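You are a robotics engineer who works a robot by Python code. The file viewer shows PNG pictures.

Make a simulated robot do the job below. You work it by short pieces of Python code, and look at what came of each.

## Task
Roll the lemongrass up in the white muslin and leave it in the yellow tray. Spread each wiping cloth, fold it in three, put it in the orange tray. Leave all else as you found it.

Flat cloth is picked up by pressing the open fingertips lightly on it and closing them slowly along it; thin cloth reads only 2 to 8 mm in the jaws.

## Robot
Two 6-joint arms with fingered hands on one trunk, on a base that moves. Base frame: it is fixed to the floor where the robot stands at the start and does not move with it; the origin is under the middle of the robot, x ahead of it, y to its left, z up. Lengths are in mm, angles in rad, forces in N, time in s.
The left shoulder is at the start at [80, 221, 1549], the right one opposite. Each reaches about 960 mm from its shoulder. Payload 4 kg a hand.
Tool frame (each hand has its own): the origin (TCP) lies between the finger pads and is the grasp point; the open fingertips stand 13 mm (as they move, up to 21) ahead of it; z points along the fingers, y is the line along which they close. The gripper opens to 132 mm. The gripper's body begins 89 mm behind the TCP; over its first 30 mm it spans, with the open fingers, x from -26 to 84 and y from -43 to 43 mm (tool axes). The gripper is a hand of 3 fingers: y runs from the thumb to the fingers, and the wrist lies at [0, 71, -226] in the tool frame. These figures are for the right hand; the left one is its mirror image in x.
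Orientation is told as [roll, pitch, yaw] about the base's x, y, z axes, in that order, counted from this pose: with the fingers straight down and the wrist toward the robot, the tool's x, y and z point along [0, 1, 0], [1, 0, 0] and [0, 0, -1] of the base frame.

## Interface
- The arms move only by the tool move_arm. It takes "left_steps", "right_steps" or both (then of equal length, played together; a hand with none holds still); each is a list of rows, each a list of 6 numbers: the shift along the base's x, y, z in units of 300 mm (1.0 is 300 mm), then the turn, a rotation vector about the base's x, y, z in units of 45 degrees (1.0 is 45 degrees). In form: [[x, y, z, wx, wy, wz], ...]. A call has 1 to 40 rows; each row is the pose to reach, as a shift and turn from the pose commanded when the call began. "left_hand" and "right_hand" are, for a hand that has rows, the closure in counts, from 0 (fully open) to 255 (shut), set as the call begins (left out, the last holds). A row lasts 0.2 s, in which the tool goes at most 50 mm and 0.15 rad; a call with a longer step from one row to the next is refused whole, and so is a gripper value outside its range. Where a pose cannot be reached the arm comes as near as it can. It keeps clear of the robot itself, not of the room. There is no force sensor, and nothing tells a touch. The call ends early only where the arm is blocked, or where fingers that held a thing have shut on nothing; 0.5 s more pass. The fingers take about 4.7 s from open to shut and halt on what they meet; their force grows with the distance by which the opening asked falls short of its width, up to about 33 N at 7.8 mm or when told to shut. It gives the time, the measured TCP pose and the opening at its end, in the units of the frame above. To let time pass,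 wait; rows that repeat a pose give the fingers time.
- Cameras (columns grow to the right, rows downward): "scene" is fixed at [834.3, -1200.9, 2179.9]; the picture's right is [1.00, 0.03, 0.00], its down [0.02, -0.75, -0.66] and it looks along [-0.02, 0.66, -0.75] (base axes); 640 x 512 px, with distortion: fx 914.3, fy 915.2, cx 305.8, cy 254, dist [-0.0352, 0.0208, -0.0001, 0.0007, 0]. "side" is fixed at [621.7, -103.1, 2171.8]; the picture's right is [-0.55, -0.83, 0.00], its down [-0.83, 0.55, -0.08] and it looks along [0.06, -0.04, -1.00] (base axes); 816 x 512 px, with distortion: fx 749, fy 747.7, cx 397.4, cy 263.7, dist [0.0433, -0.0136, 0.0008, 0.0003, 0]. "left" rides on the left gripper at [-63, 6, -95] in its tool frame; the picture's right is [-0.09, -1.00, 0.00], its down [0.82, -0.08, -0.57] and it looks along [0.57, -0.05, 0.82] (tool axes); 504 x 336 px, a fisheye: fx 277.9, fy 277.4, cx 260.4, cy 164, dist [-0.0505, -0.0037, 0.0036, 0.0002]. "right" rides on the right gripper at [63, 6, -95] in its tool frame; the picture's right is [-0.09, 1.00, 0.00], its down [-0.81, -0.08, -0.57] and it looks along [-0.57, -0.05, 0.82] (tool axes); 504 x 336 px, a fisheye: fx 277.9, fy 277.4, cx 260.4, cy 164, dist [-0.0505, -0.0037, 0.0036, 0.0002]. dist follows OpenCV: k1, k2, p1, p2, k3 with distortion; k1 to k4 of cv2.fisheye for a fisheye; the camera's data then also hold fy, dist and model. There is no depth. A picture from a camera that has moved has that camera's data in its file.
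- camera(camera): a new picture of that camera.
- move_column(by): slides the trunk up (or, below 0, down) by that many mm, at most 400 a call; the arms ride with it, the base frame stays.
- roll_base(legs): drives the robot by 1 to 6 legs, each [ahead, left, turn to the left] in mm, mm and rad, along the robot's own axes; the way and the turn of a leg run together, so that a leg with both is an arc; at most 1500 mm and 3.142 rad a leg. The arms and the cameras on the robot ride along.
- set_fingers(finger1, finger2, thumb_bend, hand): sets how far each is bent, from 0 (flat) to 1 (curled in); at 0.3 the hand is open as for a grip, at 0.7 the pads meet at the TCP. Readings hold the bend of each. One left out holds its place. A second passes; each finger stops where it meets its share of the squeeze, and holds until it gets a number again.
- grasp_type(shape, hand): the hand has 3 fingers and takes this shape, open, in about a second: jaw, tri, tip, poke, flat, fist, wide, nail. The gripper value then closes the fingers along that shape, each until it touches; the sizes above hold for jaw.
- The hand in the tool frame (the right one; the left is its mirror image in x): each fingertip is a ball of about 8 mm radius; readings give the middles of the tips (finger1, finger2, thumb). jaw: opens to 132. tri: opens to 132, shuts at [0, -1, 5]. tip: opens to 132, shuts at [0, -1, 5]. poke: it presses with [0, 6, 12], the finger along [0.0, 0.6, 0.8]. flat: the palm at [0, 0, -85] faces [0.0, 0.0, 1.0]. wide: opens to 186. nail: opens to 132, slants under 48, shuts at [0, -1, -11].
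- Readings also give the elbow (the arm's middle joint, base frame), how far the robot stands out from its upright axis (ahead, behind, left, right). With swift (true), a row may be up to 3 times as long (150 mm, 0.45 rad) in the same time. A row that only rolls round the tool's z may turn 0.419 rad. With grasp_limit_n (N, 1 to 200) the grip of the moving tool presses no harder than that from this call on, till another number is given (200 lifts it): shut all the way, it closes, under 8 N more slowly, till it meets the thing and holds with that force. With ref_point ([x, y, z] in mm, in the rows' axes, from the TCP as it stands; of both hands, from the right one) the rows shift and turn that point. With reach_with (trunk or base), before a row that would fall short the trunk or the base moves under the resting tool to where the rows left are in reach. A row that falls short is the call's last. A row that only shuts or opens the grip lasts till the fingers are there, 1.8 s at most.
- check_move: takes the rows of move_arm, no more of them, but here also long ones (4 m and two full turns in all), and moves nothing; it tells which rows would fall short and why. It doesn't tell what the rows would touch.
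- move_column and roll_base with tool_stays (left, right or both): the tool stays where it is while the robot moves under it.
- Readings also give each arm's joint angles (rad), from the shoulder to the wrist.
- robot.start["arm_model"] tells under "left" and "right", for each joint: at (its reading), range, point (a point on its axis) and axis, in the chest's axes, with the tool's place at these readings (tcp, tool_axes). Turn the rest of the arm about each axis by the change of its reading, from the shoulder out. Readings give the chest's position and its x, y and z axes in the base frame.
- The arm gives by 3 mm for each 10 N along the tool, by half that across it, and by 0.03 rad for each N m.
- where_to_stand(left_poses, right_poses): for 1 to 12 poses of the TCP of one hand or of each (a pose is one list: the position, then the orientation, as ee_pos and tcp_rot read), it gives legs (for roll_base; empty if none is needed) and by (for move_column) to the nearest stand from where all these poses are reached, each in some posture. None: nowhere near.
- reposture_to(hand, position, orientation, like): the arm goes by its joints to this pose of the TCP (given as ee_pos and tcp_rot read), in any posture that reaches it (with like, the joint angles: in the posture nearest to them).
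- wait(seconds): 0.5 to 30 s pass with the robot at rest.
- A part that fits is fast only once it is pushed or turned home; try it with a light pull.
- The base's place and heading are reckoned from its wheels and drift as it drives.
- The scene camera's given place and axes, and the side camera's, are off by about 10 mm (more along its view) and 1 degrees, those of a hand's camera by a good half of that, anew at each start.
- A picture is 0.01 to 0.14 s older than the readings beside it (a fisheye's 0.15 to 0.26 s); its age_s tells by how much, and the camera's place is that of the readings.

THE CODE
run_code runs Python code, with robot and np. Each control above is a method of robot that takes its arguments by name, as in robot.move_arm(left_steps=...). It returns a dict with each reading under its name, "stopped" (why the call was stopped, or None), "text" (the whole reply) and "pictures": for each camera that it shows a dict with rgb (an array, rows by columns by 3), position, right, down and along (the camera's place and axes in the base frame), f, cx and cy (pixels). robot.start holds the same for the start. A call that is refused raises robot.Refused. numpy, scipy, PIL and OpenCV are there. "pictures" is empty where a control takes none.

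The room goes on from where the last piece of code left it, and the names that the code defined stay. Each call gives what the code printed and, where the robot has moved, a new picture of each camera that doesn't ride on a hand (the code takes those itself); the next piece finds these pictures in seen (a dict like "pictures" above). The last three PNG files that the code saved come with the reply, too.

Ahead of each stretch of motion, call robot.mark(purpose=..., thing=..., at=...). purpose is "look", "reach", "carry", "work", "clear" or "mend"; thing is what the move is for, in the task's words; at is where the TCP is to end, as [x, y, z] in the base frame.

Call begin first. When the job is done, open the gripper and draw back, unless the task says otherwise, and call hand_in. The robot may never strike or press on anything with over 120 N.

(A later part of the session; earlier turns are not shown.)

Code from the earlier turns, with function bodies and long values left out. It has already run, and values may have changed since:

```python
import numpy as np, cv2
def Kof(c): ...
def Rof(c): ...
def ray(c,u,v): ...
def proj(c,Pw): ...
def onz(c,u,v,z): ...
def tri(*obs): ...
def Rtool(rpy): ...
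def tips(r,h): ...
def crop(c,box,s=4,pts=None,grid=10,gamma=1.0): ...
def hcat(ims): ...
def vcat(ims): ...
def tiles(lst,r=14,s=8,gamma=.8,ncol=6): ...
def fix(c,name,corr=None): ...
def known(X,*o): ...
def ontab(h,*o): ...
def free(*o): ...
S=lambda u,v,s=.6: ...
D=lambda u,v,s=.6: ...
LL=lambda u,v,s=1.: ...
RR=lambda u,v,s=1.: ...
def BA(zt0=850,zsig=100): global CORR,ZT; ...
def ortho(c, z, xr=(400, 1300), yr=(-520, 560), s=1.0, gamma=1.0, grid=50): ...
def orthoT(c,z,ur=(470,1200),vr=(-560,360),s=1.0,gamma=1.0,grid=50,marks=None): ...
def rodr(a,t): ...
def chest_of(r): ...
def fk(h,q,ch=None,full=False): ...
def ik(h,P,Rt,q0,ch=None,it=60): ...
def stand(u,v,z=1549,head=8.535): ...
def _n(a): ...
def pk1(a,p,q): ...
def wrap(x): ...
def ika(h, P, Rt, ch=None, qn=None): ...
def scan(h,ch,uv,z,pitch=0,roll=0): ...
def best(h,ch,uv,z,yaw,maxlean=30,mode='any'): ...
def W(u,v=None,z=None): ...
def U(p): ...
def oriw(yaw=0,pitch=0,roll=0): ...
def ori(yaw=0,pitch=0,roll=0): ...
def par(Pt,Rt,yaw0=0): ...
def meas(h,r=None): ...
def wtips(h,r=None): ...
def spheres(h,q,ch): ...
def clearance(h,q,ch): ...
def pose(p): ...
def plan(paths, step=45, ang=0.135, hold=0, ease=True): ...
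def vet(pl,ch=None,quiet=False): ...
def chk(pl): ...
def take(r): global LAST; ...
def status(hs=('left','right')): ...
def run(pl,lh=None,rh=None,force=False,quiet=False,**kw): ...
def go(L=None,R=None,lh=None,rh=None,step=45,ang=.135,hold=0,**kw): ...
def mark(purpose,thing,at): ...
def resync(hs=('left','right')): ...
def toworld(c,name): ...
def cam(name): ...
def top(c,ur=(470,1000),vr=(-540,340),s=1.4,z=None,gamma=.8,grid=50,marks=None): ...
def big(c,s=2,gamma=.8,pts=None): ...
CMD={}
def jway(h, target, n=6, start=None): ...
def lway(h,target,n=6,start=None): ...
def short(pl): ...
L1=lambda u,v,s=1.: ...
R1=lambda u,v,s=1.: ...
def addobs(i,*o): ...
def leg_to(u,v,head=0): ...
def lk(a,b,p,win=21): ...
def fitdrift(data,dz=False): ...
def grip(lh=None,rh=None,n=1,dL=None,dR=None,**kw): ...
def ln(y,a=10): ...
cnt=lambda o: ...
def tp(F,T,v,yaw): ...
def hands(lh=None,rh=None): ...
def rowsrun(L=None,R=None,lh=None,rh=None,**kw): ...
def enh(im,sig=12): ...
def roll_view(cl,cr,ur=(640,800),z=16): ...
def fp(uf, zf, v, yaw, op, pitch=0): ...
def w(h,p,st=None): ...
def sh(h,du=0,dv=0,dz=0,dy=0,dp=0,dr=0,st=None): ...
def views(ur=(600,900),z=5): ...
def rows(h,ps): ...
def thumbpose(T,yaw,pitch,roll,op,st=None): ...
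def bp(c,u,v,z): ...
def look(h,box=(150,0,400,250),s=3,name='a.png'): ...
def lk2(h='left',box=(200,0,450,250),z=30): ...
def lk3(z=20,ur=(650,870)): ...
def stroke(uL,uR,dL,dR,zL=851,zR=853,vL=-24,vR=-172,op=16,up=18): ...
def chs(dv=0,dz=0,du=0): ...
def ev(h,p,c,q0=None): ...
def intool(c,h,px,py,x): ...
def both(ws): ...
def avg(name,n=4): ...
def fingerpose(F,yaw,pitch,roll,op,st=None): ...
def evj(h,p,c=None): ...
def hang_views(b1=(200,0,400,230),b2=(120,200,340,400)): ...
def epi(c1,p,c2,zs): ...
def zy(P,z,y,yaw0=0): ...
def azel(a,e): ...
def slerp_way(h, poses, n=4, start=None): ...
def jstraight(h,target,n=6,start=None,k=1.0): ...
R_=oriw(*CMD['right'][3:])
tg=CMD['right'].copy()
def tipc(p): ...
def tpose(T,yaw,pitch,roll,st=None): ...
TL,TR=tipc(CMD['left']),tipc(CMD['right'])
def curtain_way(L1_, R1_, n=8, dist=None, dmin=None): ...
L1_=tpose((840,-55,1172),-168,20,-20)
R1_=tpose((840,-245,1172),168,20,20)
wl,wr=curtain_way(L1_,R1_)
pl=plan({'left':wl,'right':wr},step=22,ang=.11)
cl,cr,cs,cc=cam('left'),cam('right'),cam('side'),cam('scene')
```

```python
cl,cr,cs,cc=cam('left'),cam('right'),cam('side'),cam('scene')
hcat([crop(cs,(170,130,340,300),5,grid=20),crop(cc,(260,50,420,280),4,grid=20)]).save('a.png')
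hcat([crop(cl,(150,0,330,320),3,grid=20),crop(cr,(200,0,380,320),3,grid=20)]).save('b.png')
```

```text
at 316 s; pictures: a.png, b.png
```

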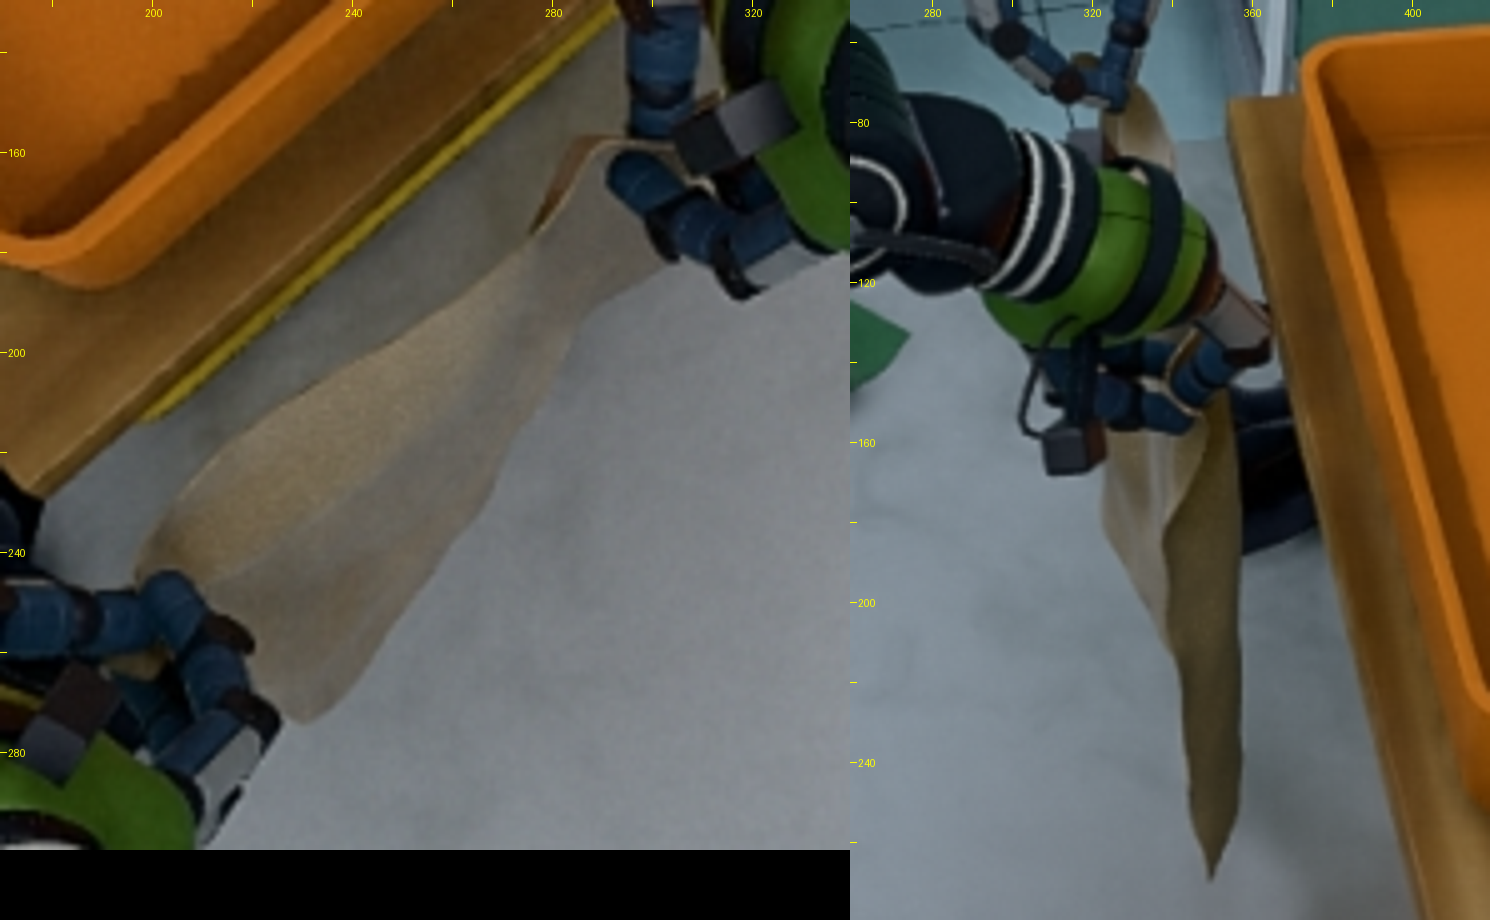

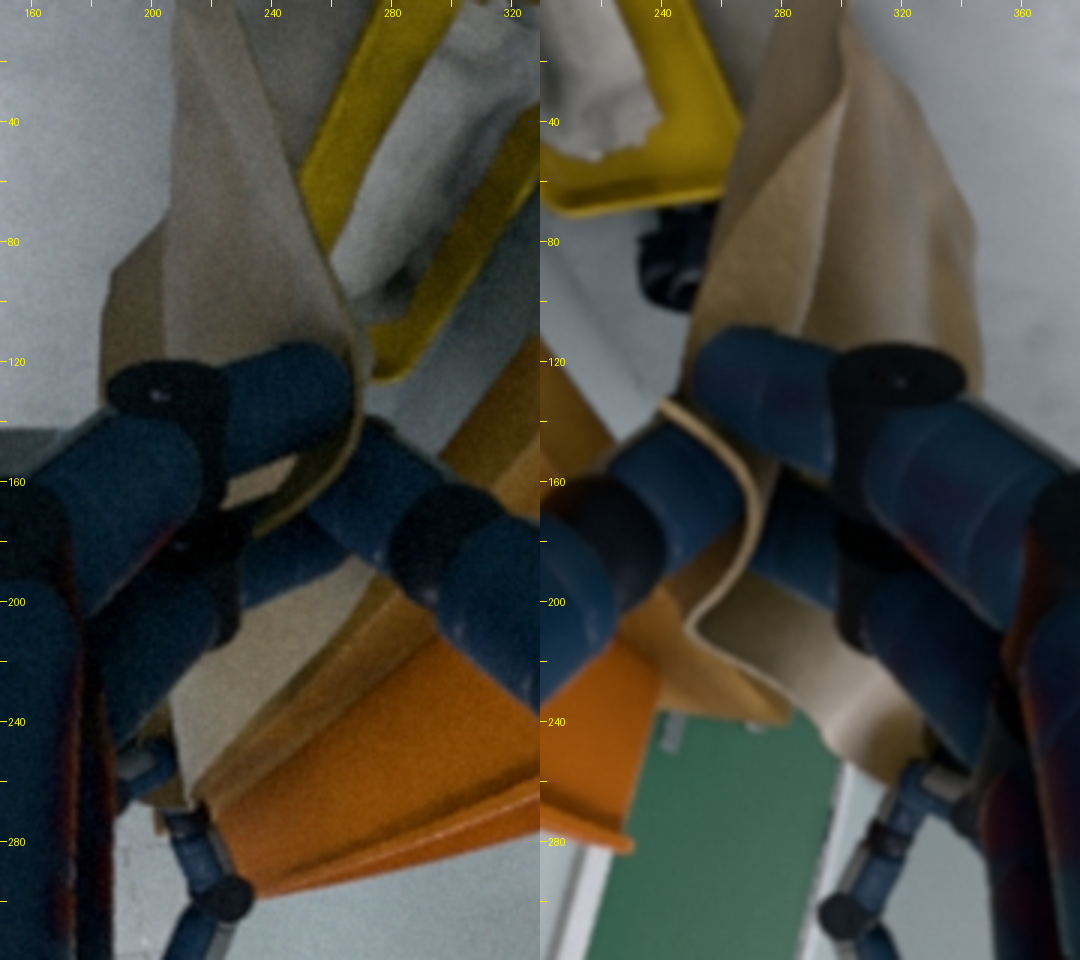

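```python
for z in(840,860,880): print(z,onz(cc,349.5,269.5,z),onz(cs,230,274,z),onz(cs,304,182,z))
def pair(u,z,vc,half,yaw,pitch,roll,st=None):
    return tpose((u,vc+half,z),-yaw,pitch,-roll,st),tpose((u,vc-half,z),yaw,pitch,roll,st)
def pairs(lst):
    a=[pair(*x) for x in lst];return {'left':[x[0] for x in a],'right':[x[1] for x in a]}
for yw,pt,rl in((170,25,10),(170,35,10),(170,45,10),(172,30,15),(165,40,20),(175,30,5)):
    pl=plan(pairs([(858,1140,-150,98,168,22,20),(825,1085,-150,98,168,25,18),(700,950,-150,98,yw,pt,rl),(610,868,-150,98,yw,pt,rl),(560,850,-150,98,yw,pt,rl)]),step=30)
    print(yw,pt,rl);vet(pl)
```

```text
840 [ 867.5 -233.5  840. ] [857.6 -29.  840. ] [ 891.9 -237.3  840. ]
860 [ 864.2 -249.5  860. ] [853.7 -31.5 860. ] [ 887.5 -236.7  860. ]
880 [ 860.9 -265.5  880. ] [849.8 -33.9 880. ] [ 883.1 -236.   880. ]
170 25 10
left: 16 rows, limit margin(row,joint) (np.float64(0.397), 0, 3), reach 177, dq 0.23, clear 67 palm/shelf, q [-1.47, -0.57, 0.0, 1.65, -1.2, -1.29, -0.89]
right: 16 rows, limit margin(row,joint) (np.float64(0.383), 0, 3), reach 183, dq 0.30, clear 51 palm/o_front, q [-1.42, -0.63, 0.0, 1.67, -1.23, -1.23, -0.86]
arm-arm 123
170 35 10
left: 16 rows, limit margin(row,joint) (np.float64(0.151), 15, 0), reach 147, dq 0.24, clear 67 palm/shelf, q [-1.72, -0.51, 0.0, 1.51, -1.25, -1.56, -0.71]
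right: 16 rows, limit margin(row,joint) (np.float64(0.105), 15, 0), reach 152, dq 0.32, clear 51 palm/o_front, q [-1.76, -0.58, 0.0, 1.54, -1.22, -1.57, -0.66]
arm-arm 115
170 45 10
left: 16 rows, limit margin(row,joint) (np.float64(-0.028), 15, 0), reach 111, dq 0.37, clear 65 cam/table, q [-1.9, -0.43, 0.0, 1.34, -1.26, -1.78, -0.58]
right: 16 rows, limit margin(row,joint) (np.float64(-0.128), 15, 0), reach 116, dq 0.47, clear 51 palm/o_front, q [-2.0, -0.49, 0.0, 1.36, -1.19, -1.84, -0.52]
arm-arm 105
172 30 15
left: 16 rows, limit margin(row,joint) (np.float64(0.264), 15, 0), reach 163, dq 0.28, clear 67 palm/shelf, q [-1.6, -0.58, 0.0, 1.58, -1.28, -1.36, -0.7]
right: 16 rows, limit margin(row,joint) (np.float64(0.259), 15, 0), reach 167, dq 0.41, clear 51 palm/o_front, q [-1.61, -0.64, 0.0, 1.6, -1.29, -1.35, -0.66]
arm-arm 148
165 40 20
left: 16 rows, limit margin(row,joint) (np.float64(0.002), 15, 0), reach 130, dq 0.37, clear 54 cam/table, q [-1.87, -0.52, 0.0, 1.43, -1.23, -1.66, -0.37]
right: 16 rows, limit margin(row,joint) (np.float64(-0.127), 15, 0), reach 134, dq 0.50, clear 51 palm/o_front, q [-1.99, -0.58, 0.0, 1.45, -1.14, -1.74, -0.3]
arm-arm 153
175 30 5
left: 16 rows, limit margin(row,joint) (np.float64(0.265), 15, 0), reach 161, dq 0.22, clear 67 palm/shelf, q [-1.6, -0.52, 0.0, 1.58, -1.24, -1.43, -0.94]
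right: 16 rows, limit margin(row,joint) (np.float64(0.26), 15, 0), reach 167, dq 0.28, clear 51 palm/o_front, q [-1.61, -0.58, 0.0, 1.6, -1.25, -1.42, -0.9]
arm-arm 98
at 316 s; pictures: none, as the robot has not moved
```

```python
pl=plan(pairs([(853,1155,-150,98,168,21,20),(832,1115,-150,98,169,22,18),(722,988,-150,98,172,25,12),(632,892,-150,98,174,27,8),(592,857,-150,98,175,28,6,20),(563,847,-150,98,175,28,6,15)]),step=26)
vet(pl);print(robot.check_move(**{h+'_steps':rows(h,ps) for h,ps in pl.items()})['text'][:600])
```

```text
left: 19 rows, limit margin(row,joint) (np.float64(0.336), 18, 0), reach 164, dq 0.15, clear 78 palm/shelf, q [-1.53, -0.53, 0.0, 1.59, -1.24, -1.35, -0.95]
right: 19 rows, limit margin(row,joint) (np.float64(0.355), 18, 0), reach 170, dq 0.19, clear 55 palm/o_front, q [-1.51, -0.6, 0.0, 1.62, -1.27, -1.32, -0.92]
arm-arm 107
every row is in reach
left fingertips at the last pose, as now bent (base frame): [[552.0, 45.0, 841.0], [558.0, 23.0, 848.0], [560.0, 36.0, 850.0]]
right fingertips at the last pose, as now bent (base frame): [[589.0, -171.0, 843.0], [586.0, -147.0, 845.0], [594.0, -159.0, 850.0]]
at 316 s; pictures: scene, side
```

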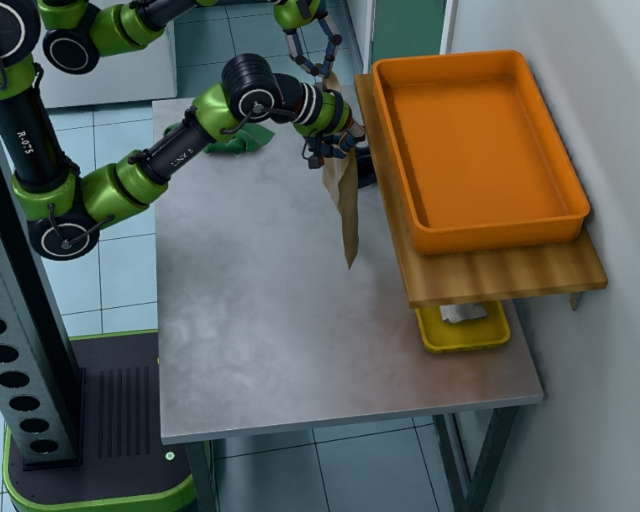

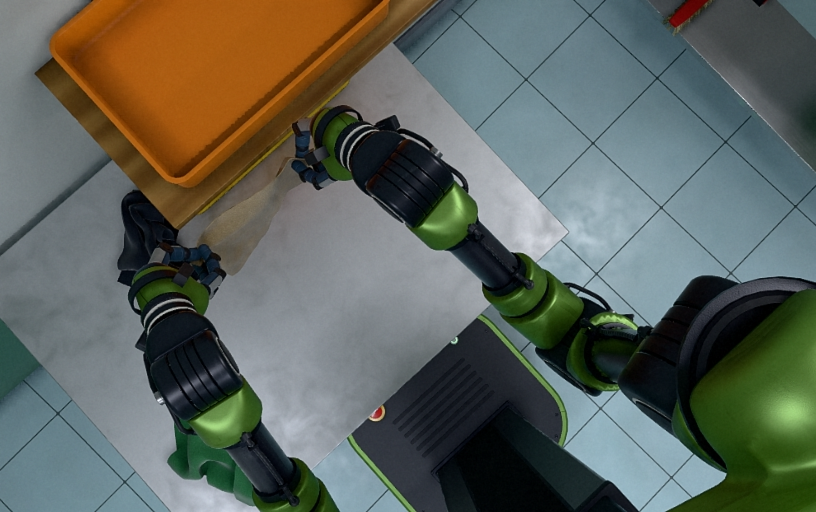

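```python
mark('work','spread the tan wiping cloth',pl['right'][-1])
run(pl)
cl,cr,cs,cc=cam('left'),cam('right'),cam('side'),cam('scene')
hcat([top(cs,(490,960),(-340,60),2),top(cc,(490,960),(-340,60),2)]).save('a.png')
hcat([big(cl,1),big(cr,1)]).save('b.png')
```

```text
left: 19 rows, limit margin(row,joint) (np.float64(0.336), 18, 0), reach 164, dq 0.15, clear 78 palm/shelf, q [-1.53, -0.53, 0.0, 1.59, -1.24, -1.35, -0.95]
right: 19 rows, limit margin(row,joint) (np.float64(0.355), 18, 0), reach 170, dq 0.19, clear 55 palm/o_front, q [-1.51, -0.6, 0.0, 1.62, -1.27, -1.32, -0.92]
arm-arm 107
t 320.6 chest [ 310.6 -135.  1559.5]
 left at [ 561.3  -51.9  851.9 -174.9   27.9   -6.2] err [ 0.6 -0.4  0.5  0.1 -0.1 -0.2] open 0.0 bend [0.7, 0.72, 0.7] tipz [11.3 18.1 20.5]
 right at [ 562.  -249.7  850.4  174.7   27.8    6.1] err [ 1.3 -1.2 -1.  -0.3 -0.2  0.1] open 0.0 bend [0.72, 0.72, 0.7] tipz [13.6 15.8 19.9]
at 321 s; pictures: scene, side, a.png, b.png
```

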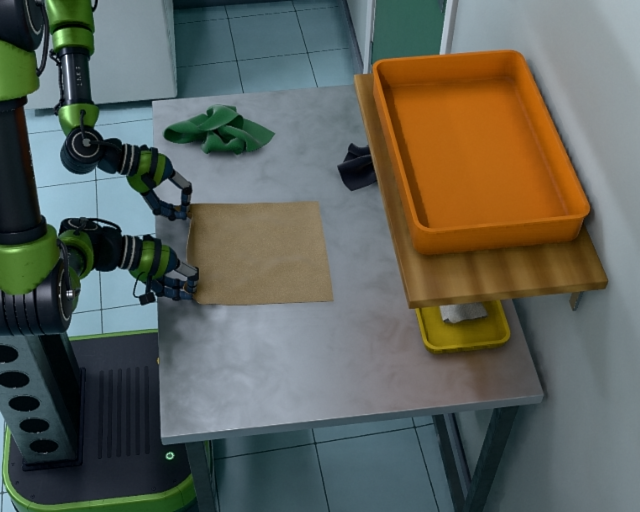

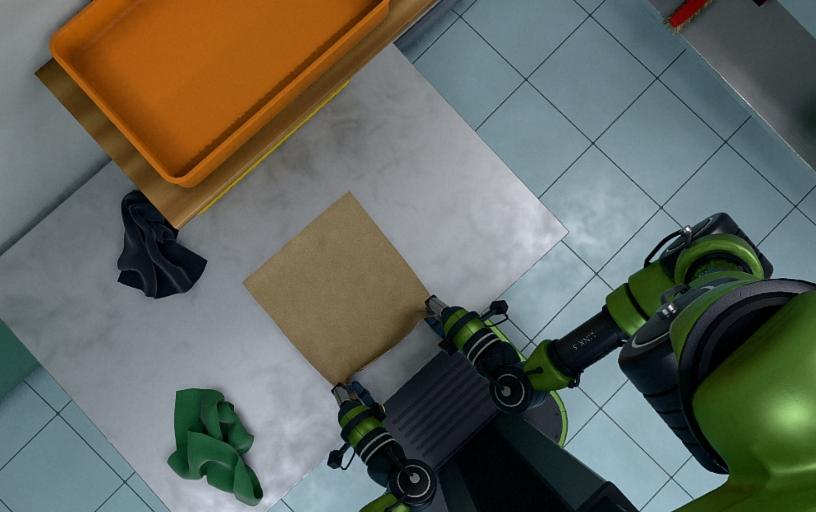

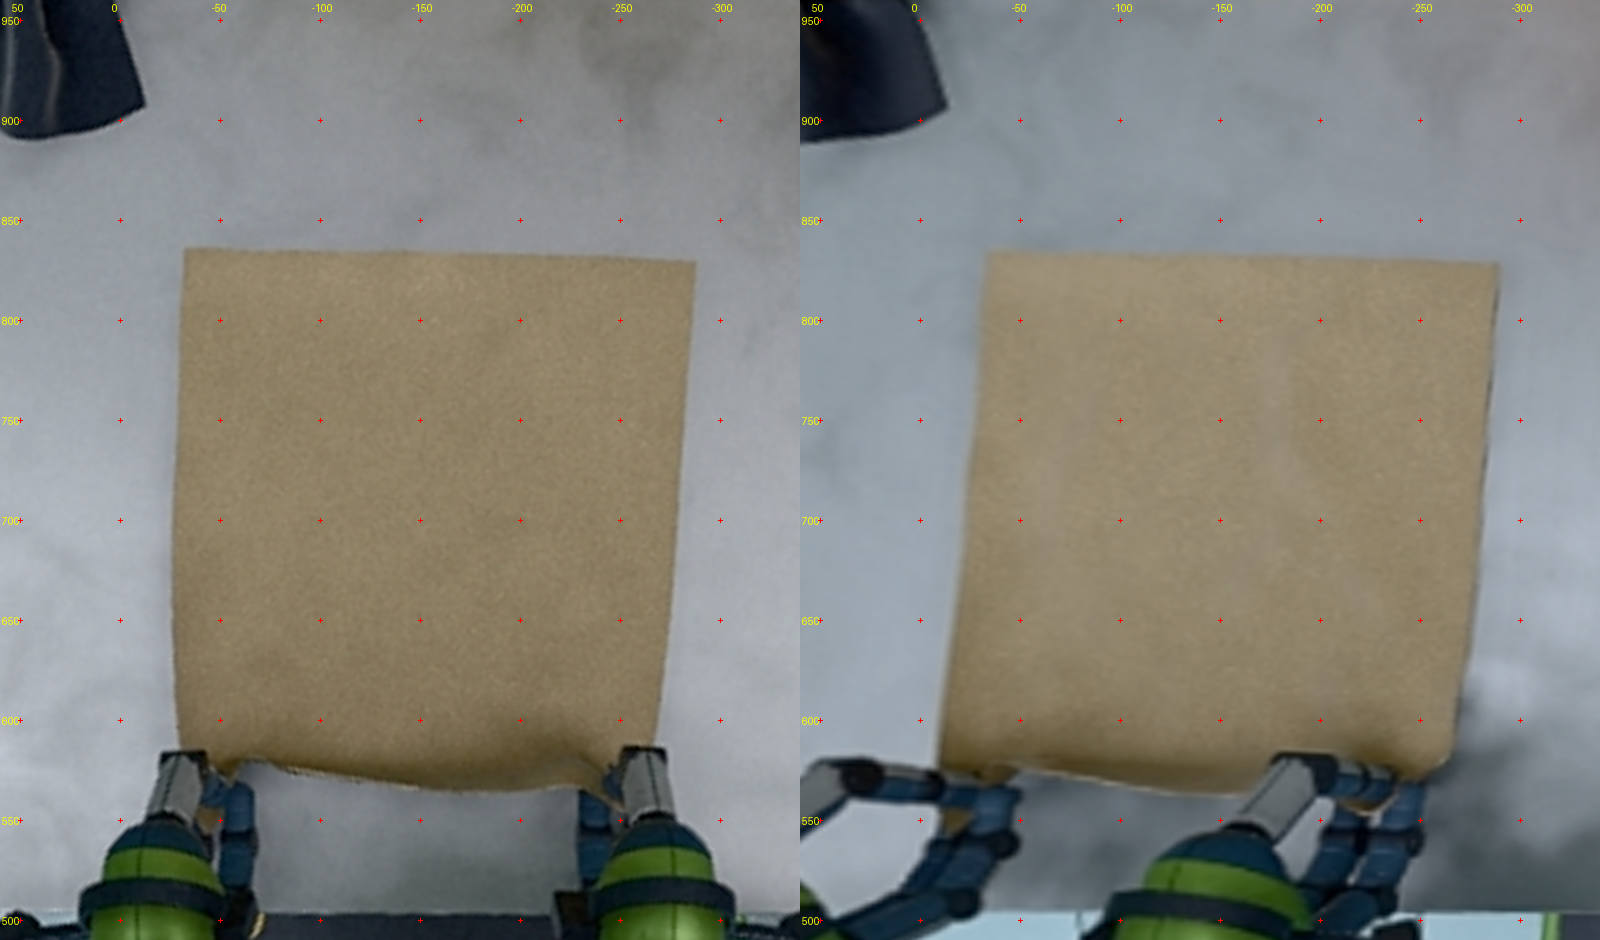

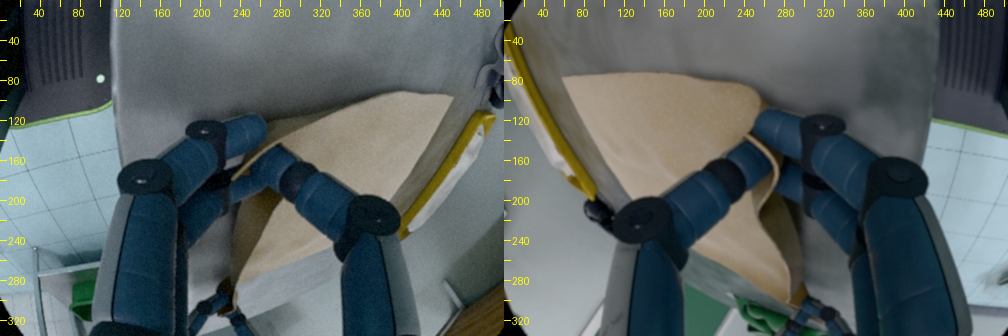

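```python
def thumb_pair(uL,uR,vL,vR,z,yaw,pitch,op,roll=0,st=None):
    # thumb tip centres given
    a=thumbpose((uL,vL,z),-yaw,pitch,-roll,op);b=thumbpose((uR,vR,z),yaw,pitch,roll,op)
    return (tuple(a[:6])+((st,) if st else ()),tuple(b[:6])+((st,) if st else ()))
print(thumb_pair(826,821,-57,-263,830,177,0,34))
for yw in(172,175,178,180):
    for u in(800,720,640):
        print(yw,u,evj('right',(u,-263,835,yw,0,0)),evj('left',(u,-57,835,-yw,0,0)),evj('right',(u,-263,900,yw,15,0)))
```

```text
((np.float64(800.2852894800698), np.float64(-58.3476508732558), np.float64(834.5), -177, 0, 0), (np.float64(795.2852894800698), np.float64(-261.6523491267442), np.float64(834.5), 177, 0, 0))
172 800 0.53/6 0.70/6 0.72/6
172 720 0.63/6 0.82/6 0.79/1
172 640 0.77/1 0.84/1 0.62/1
175 800 0.44/6 0.63/6 0.64/6
175 720 0.55/6 0.75/6 0.78/1
175 640 0.75/6 0.83/1 0.61/1
178 800 0.35/6 0.55/6 0.54/6
178 720 0.46/6 0.67/6 0.74/6
178 640 0.67/6 0.83/1 0.60/1
180 800 0.29/6 0.49/6 0.47/6
180 720 0.40/6 0.62/6 0.68/6
180 640 0.61/6 0.82/1 0.60/1
at 321 s; pictures: none, as the robot has not moved
```

```python
mark('clear','tan wiping cloth, spread',tpose((548,-250,850),176,14,3))
pl=plan(pairs([(550,847,-150,99,176,16,3)]),step=3,ang=.035);print(len(pl['left']))
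run(pl,lh=cnt(44),rh=cnt(44),quiet=True)
cs=cam('side');cl,cr=cam('left'),cam('right')
status()
top(cs,(490,960),(-340,60),2).save('a.png');hcat([big(cl,1),big(cr,1)]).save('b.png')
```

```text
7
 left at [ 548.6  -51.4  852.2 -176.2   16.2   -3.5] err [ 0.  -0.7  0.4 -0.2  0.2 -0.5] open 44.6 bend [0.57, 0.57, 0.56] tipz [ 8.5 10.7 27. ]
 right at [ 549.5 -249.7  851.3  175.9   15.9    3.2] err [ 0.9 -0.5 -0.5 -0.1 -0.1  0.2] open 45.5 bend [0.57, 0.57, 0.56] tipz [ 7.8  9.4 25.9]
at 323 s; pictures: scene, side, a.png, b.png
```

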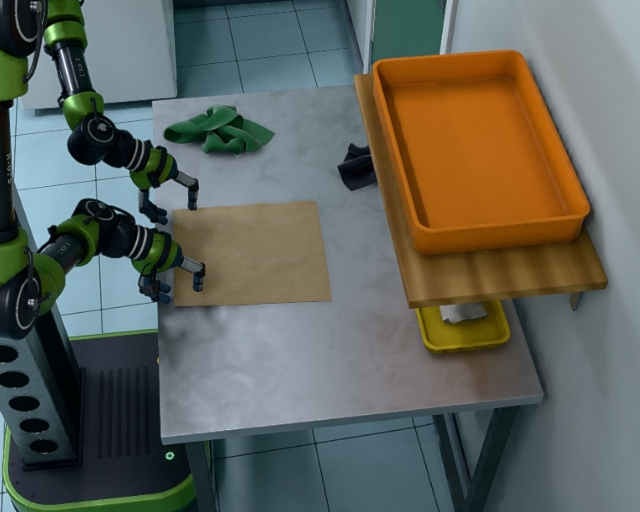

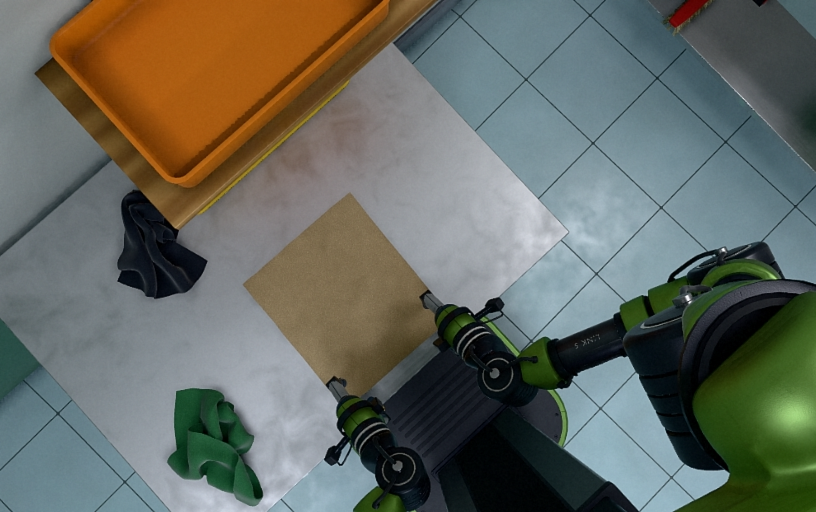

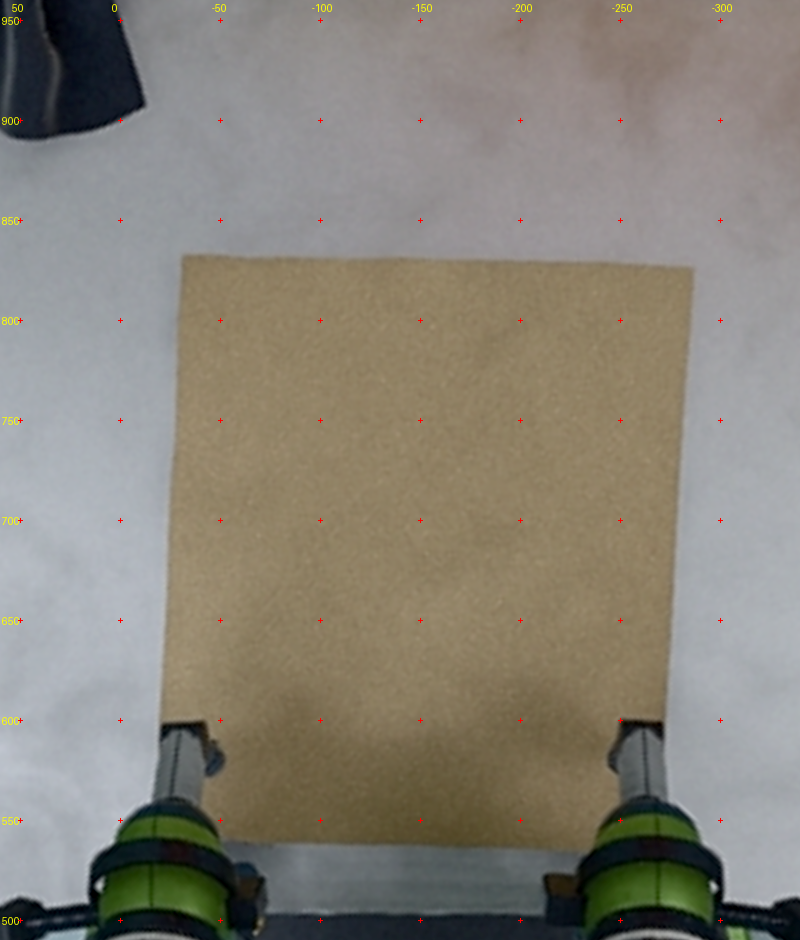

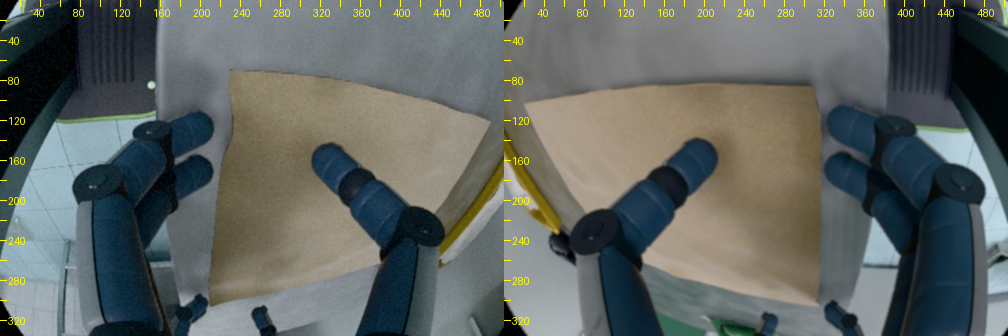

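```python
L2,R2=thumb_pair(823.3-1.2,817.6-1.0,-57,-260,830,180,0,34)
L2=np.array(L2,float);R2=np.array(R2,float);L2[2]=833.6;R2[2]=835.0;L2[3]=-180.5;R2[3]=178.5
print(L2,R2)
mark('reach','far edge of the tan wiping cloth',R2)
go(L=[(565,-52,872,-177,13,-2),(680,-54,892,-179,6,0),(L2[0]-8,L2[1],860,L2[3],0,0),(*L2[:2],842,*L2[3:],12),(*L2,5)],
   R=[(565,-250,872,176,13,2),(680,-255,892,177,6,0),(R2[0]-8,R2[1],861,R2[3],0,0),(*R2[:2],843,*R2[3:],12),(*R2,5)],lh=cnt(34),rh=cnt(34),step=42)
cl,cr=cam('left'),cam('right')
hcat([crop(cl,(130,40,390,260),3,grid=20),crop(cr,(130,40,390,260),3,grid=20)]).save('b.png')
```

```text
[ 796.3  -57.   833.6 -180.5    0.     0. ] [ 790.9 -260.   835.   178.5    0.     0. ]
left: 10 rows, limit margin(row,joint) (np.float64(0.447), 6, 6), reach 99, dq 0.28, clear 82 palm/table, q [-0.4, 0.03, 0.0, 1.27, -0.4, -0.68, -2.52]
right: 10 rows, limit margin(row,joint) (np.float64(0.328), 6, 6), reach 111, dq 0.33, clear 83 palm/table, q [-0.28, -0.03, 0.0, 1.34, -0.32, -0.66, -2.65]
arm-arm 62
t 325.4 chest [ 311.  -134.9 1559.6]
 left at [ 797.2  -57.3  835.2 -180.6   -0.    -0.3] err [ 0.8 -0.3  1.6 -0.1 -0.  -0.3] open 34.7 bend [0.6, 0.6, 0.6] tipz [0.1 0.5 1.7]
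 right at [ 792.5 -260.6  835.2  178.4   -0.1    0.1] err [ 1.6 -0.6  0.2 -0.1 -0.1  0.1] open 34.3 bend [0.6, 0.6, 0.6] tipz [ 0.3 -0.1  1.6]
at 325 s; pictures: scene, side, b.png
```

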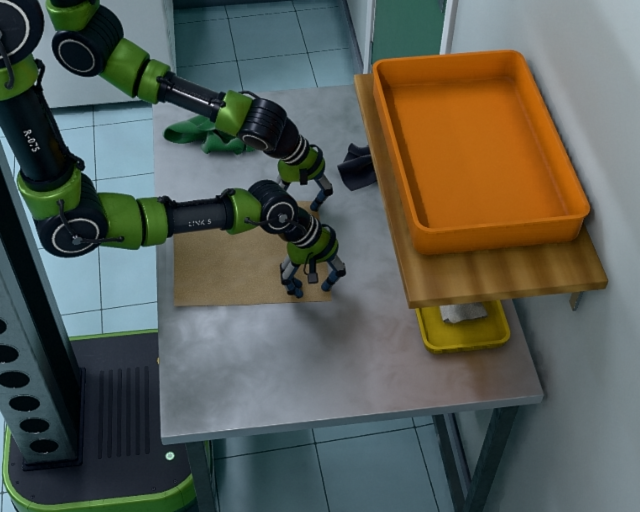

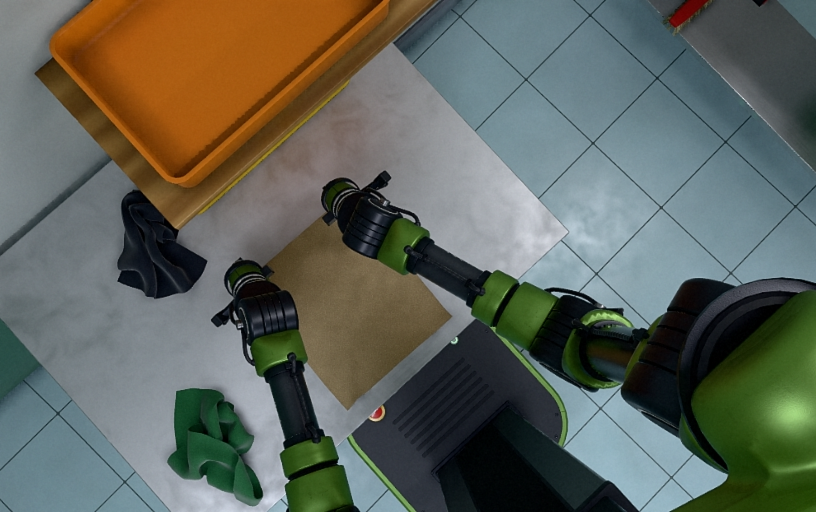

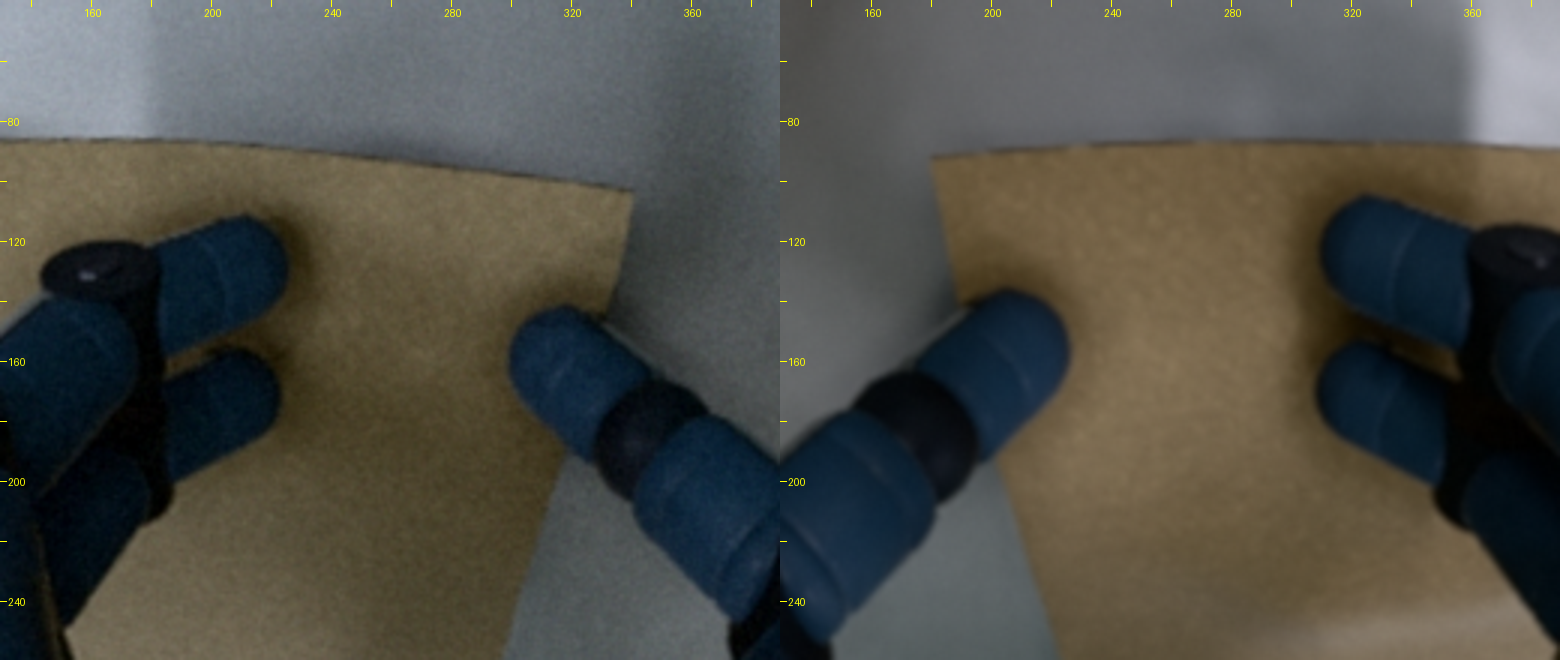

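```python
def pinch(hs,dz=-0.7,dp=-1.7,du=0,n=7,lim=20):
    pl={}
    for h in hs:
        a=CMD[h].copy();b=a.copy();b[2]+=dz;b[4]+=dp
        pl[h]=np.array([b+np.r_[du*min(1,(i+1)/(n-1)),0,0,0,0,0] for i in range(n)])
    return run(pl,lh=255 if 'left' in hs else None,rh=255 if 'right' in hs else None,grasp_limit_n=lim)
pinch(('left','right'))
cl,cr=cam('left'),cam('right')
hcat([crop(cl,(130,40,390,260),3,grid=20),crop(cr,(130,40,390,260),3,grid=20)]).save('b.png')
```

```text
left: 7 rows, limit margin(row,joint) (np.float64(0.451), 0, 6), reach 97, dq 0.00, clear 81 palm/table, q [-0.39, 0.04, 0.0, 1.26, -0.37, -0.71, -2.55]
right: 7 rows, limit margin(row,joint) (np.float64(0.33), 0, 6), reach 109, dq 0.00, clear 82 palm/table, q [-0.28, -0.01, 0.0, 1.33, -0.29, -0.69, -2.67]
arm-arm 63
t 327.4 chest [ 311.1 -134.9 1559.5]
 left at [ 798.4  -57.8  836.3 -180.7   -1.3   -0.2] err [ 2.1 -0.8  3.4 -0.2  0.4 -0.2] open 0.0 bend [0.71, 0.71, 0.67] tipz [0.4 0.8 0.6]
 right at [ 792.2 -260.5  834.1  178.4   -1.7    0.2] err [ 1.3 -0.5 -0.2 -0.1 -0.   0.2] open 5.3 bend [0.71, 0.74, 0.68] tipz [3.1 1.1 3.3]
at 328 s; pictures: scene, side, b.png
```

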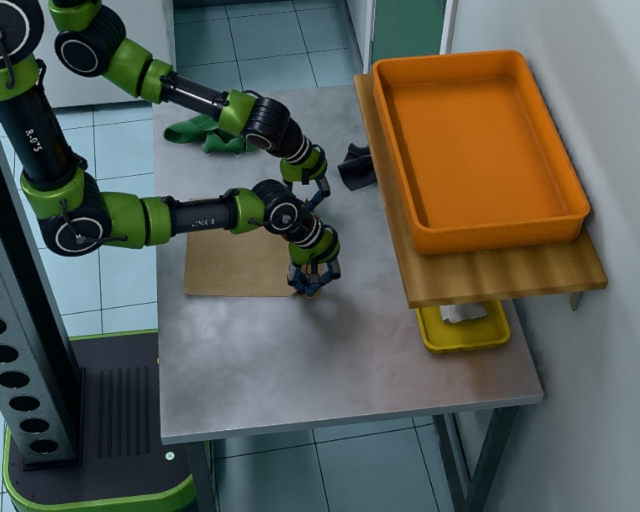

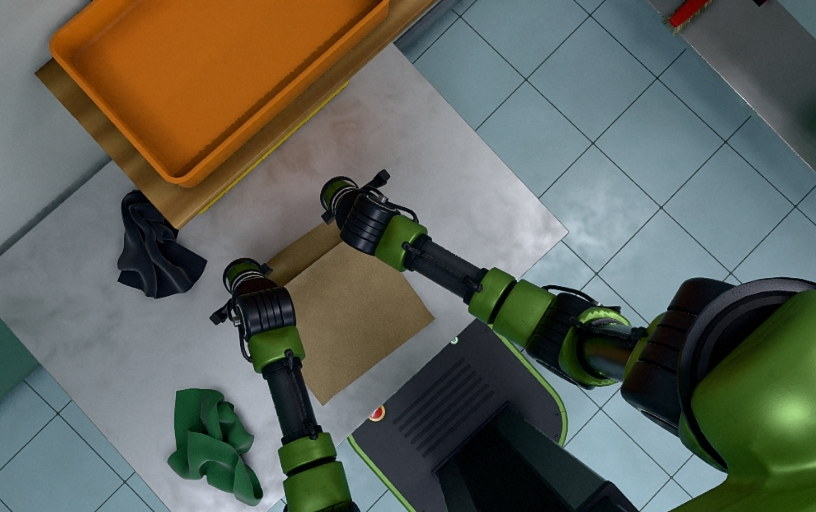

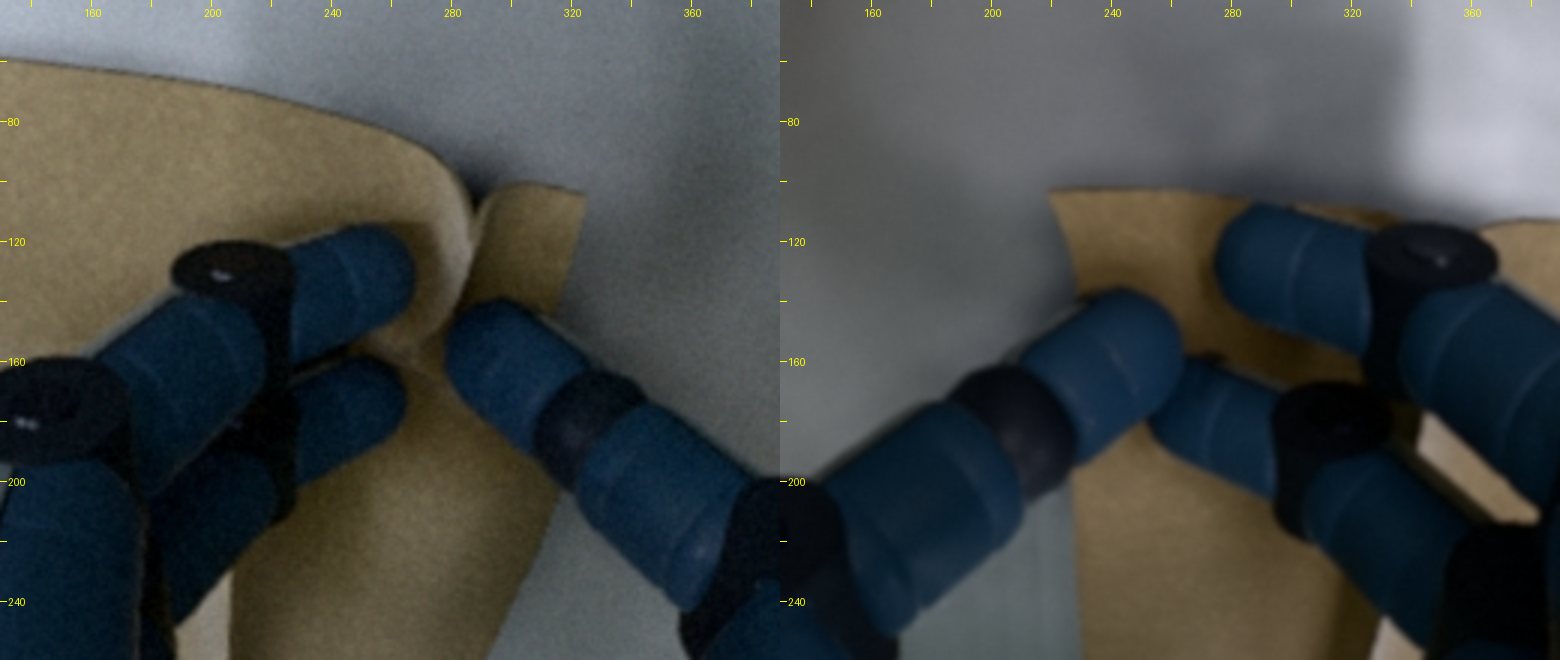

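```python
cl,cr,cs,cc=cam('left'),cam('right'),avg('side',3),avg('scene',3)
hcat([top(cs,(490,900),(-340,60),2),top(cc,(490,900),(-340,60),2)]).save('a.png')
hcat([crop(cl,(0,0,504,336),2,grid=20,gamma=.7)]).save('b.png');crop(cr,(130,40,504,336),4,grid=20,gamma=.6).save('c.png')
print(wtips('right'),wtips('left'))
```

```text
[[ 784.6 -272.6  833. ]
 [ 793.2 -248.   831. ]
 [ 799.2 -260.2  833.2]] [[794.4 -45.6 830.3]
 [794.5 -70.  830.6]
 [814.2 -58.5 830.4]]
at 329 s; pictures: a.png, b.png, c.png
```

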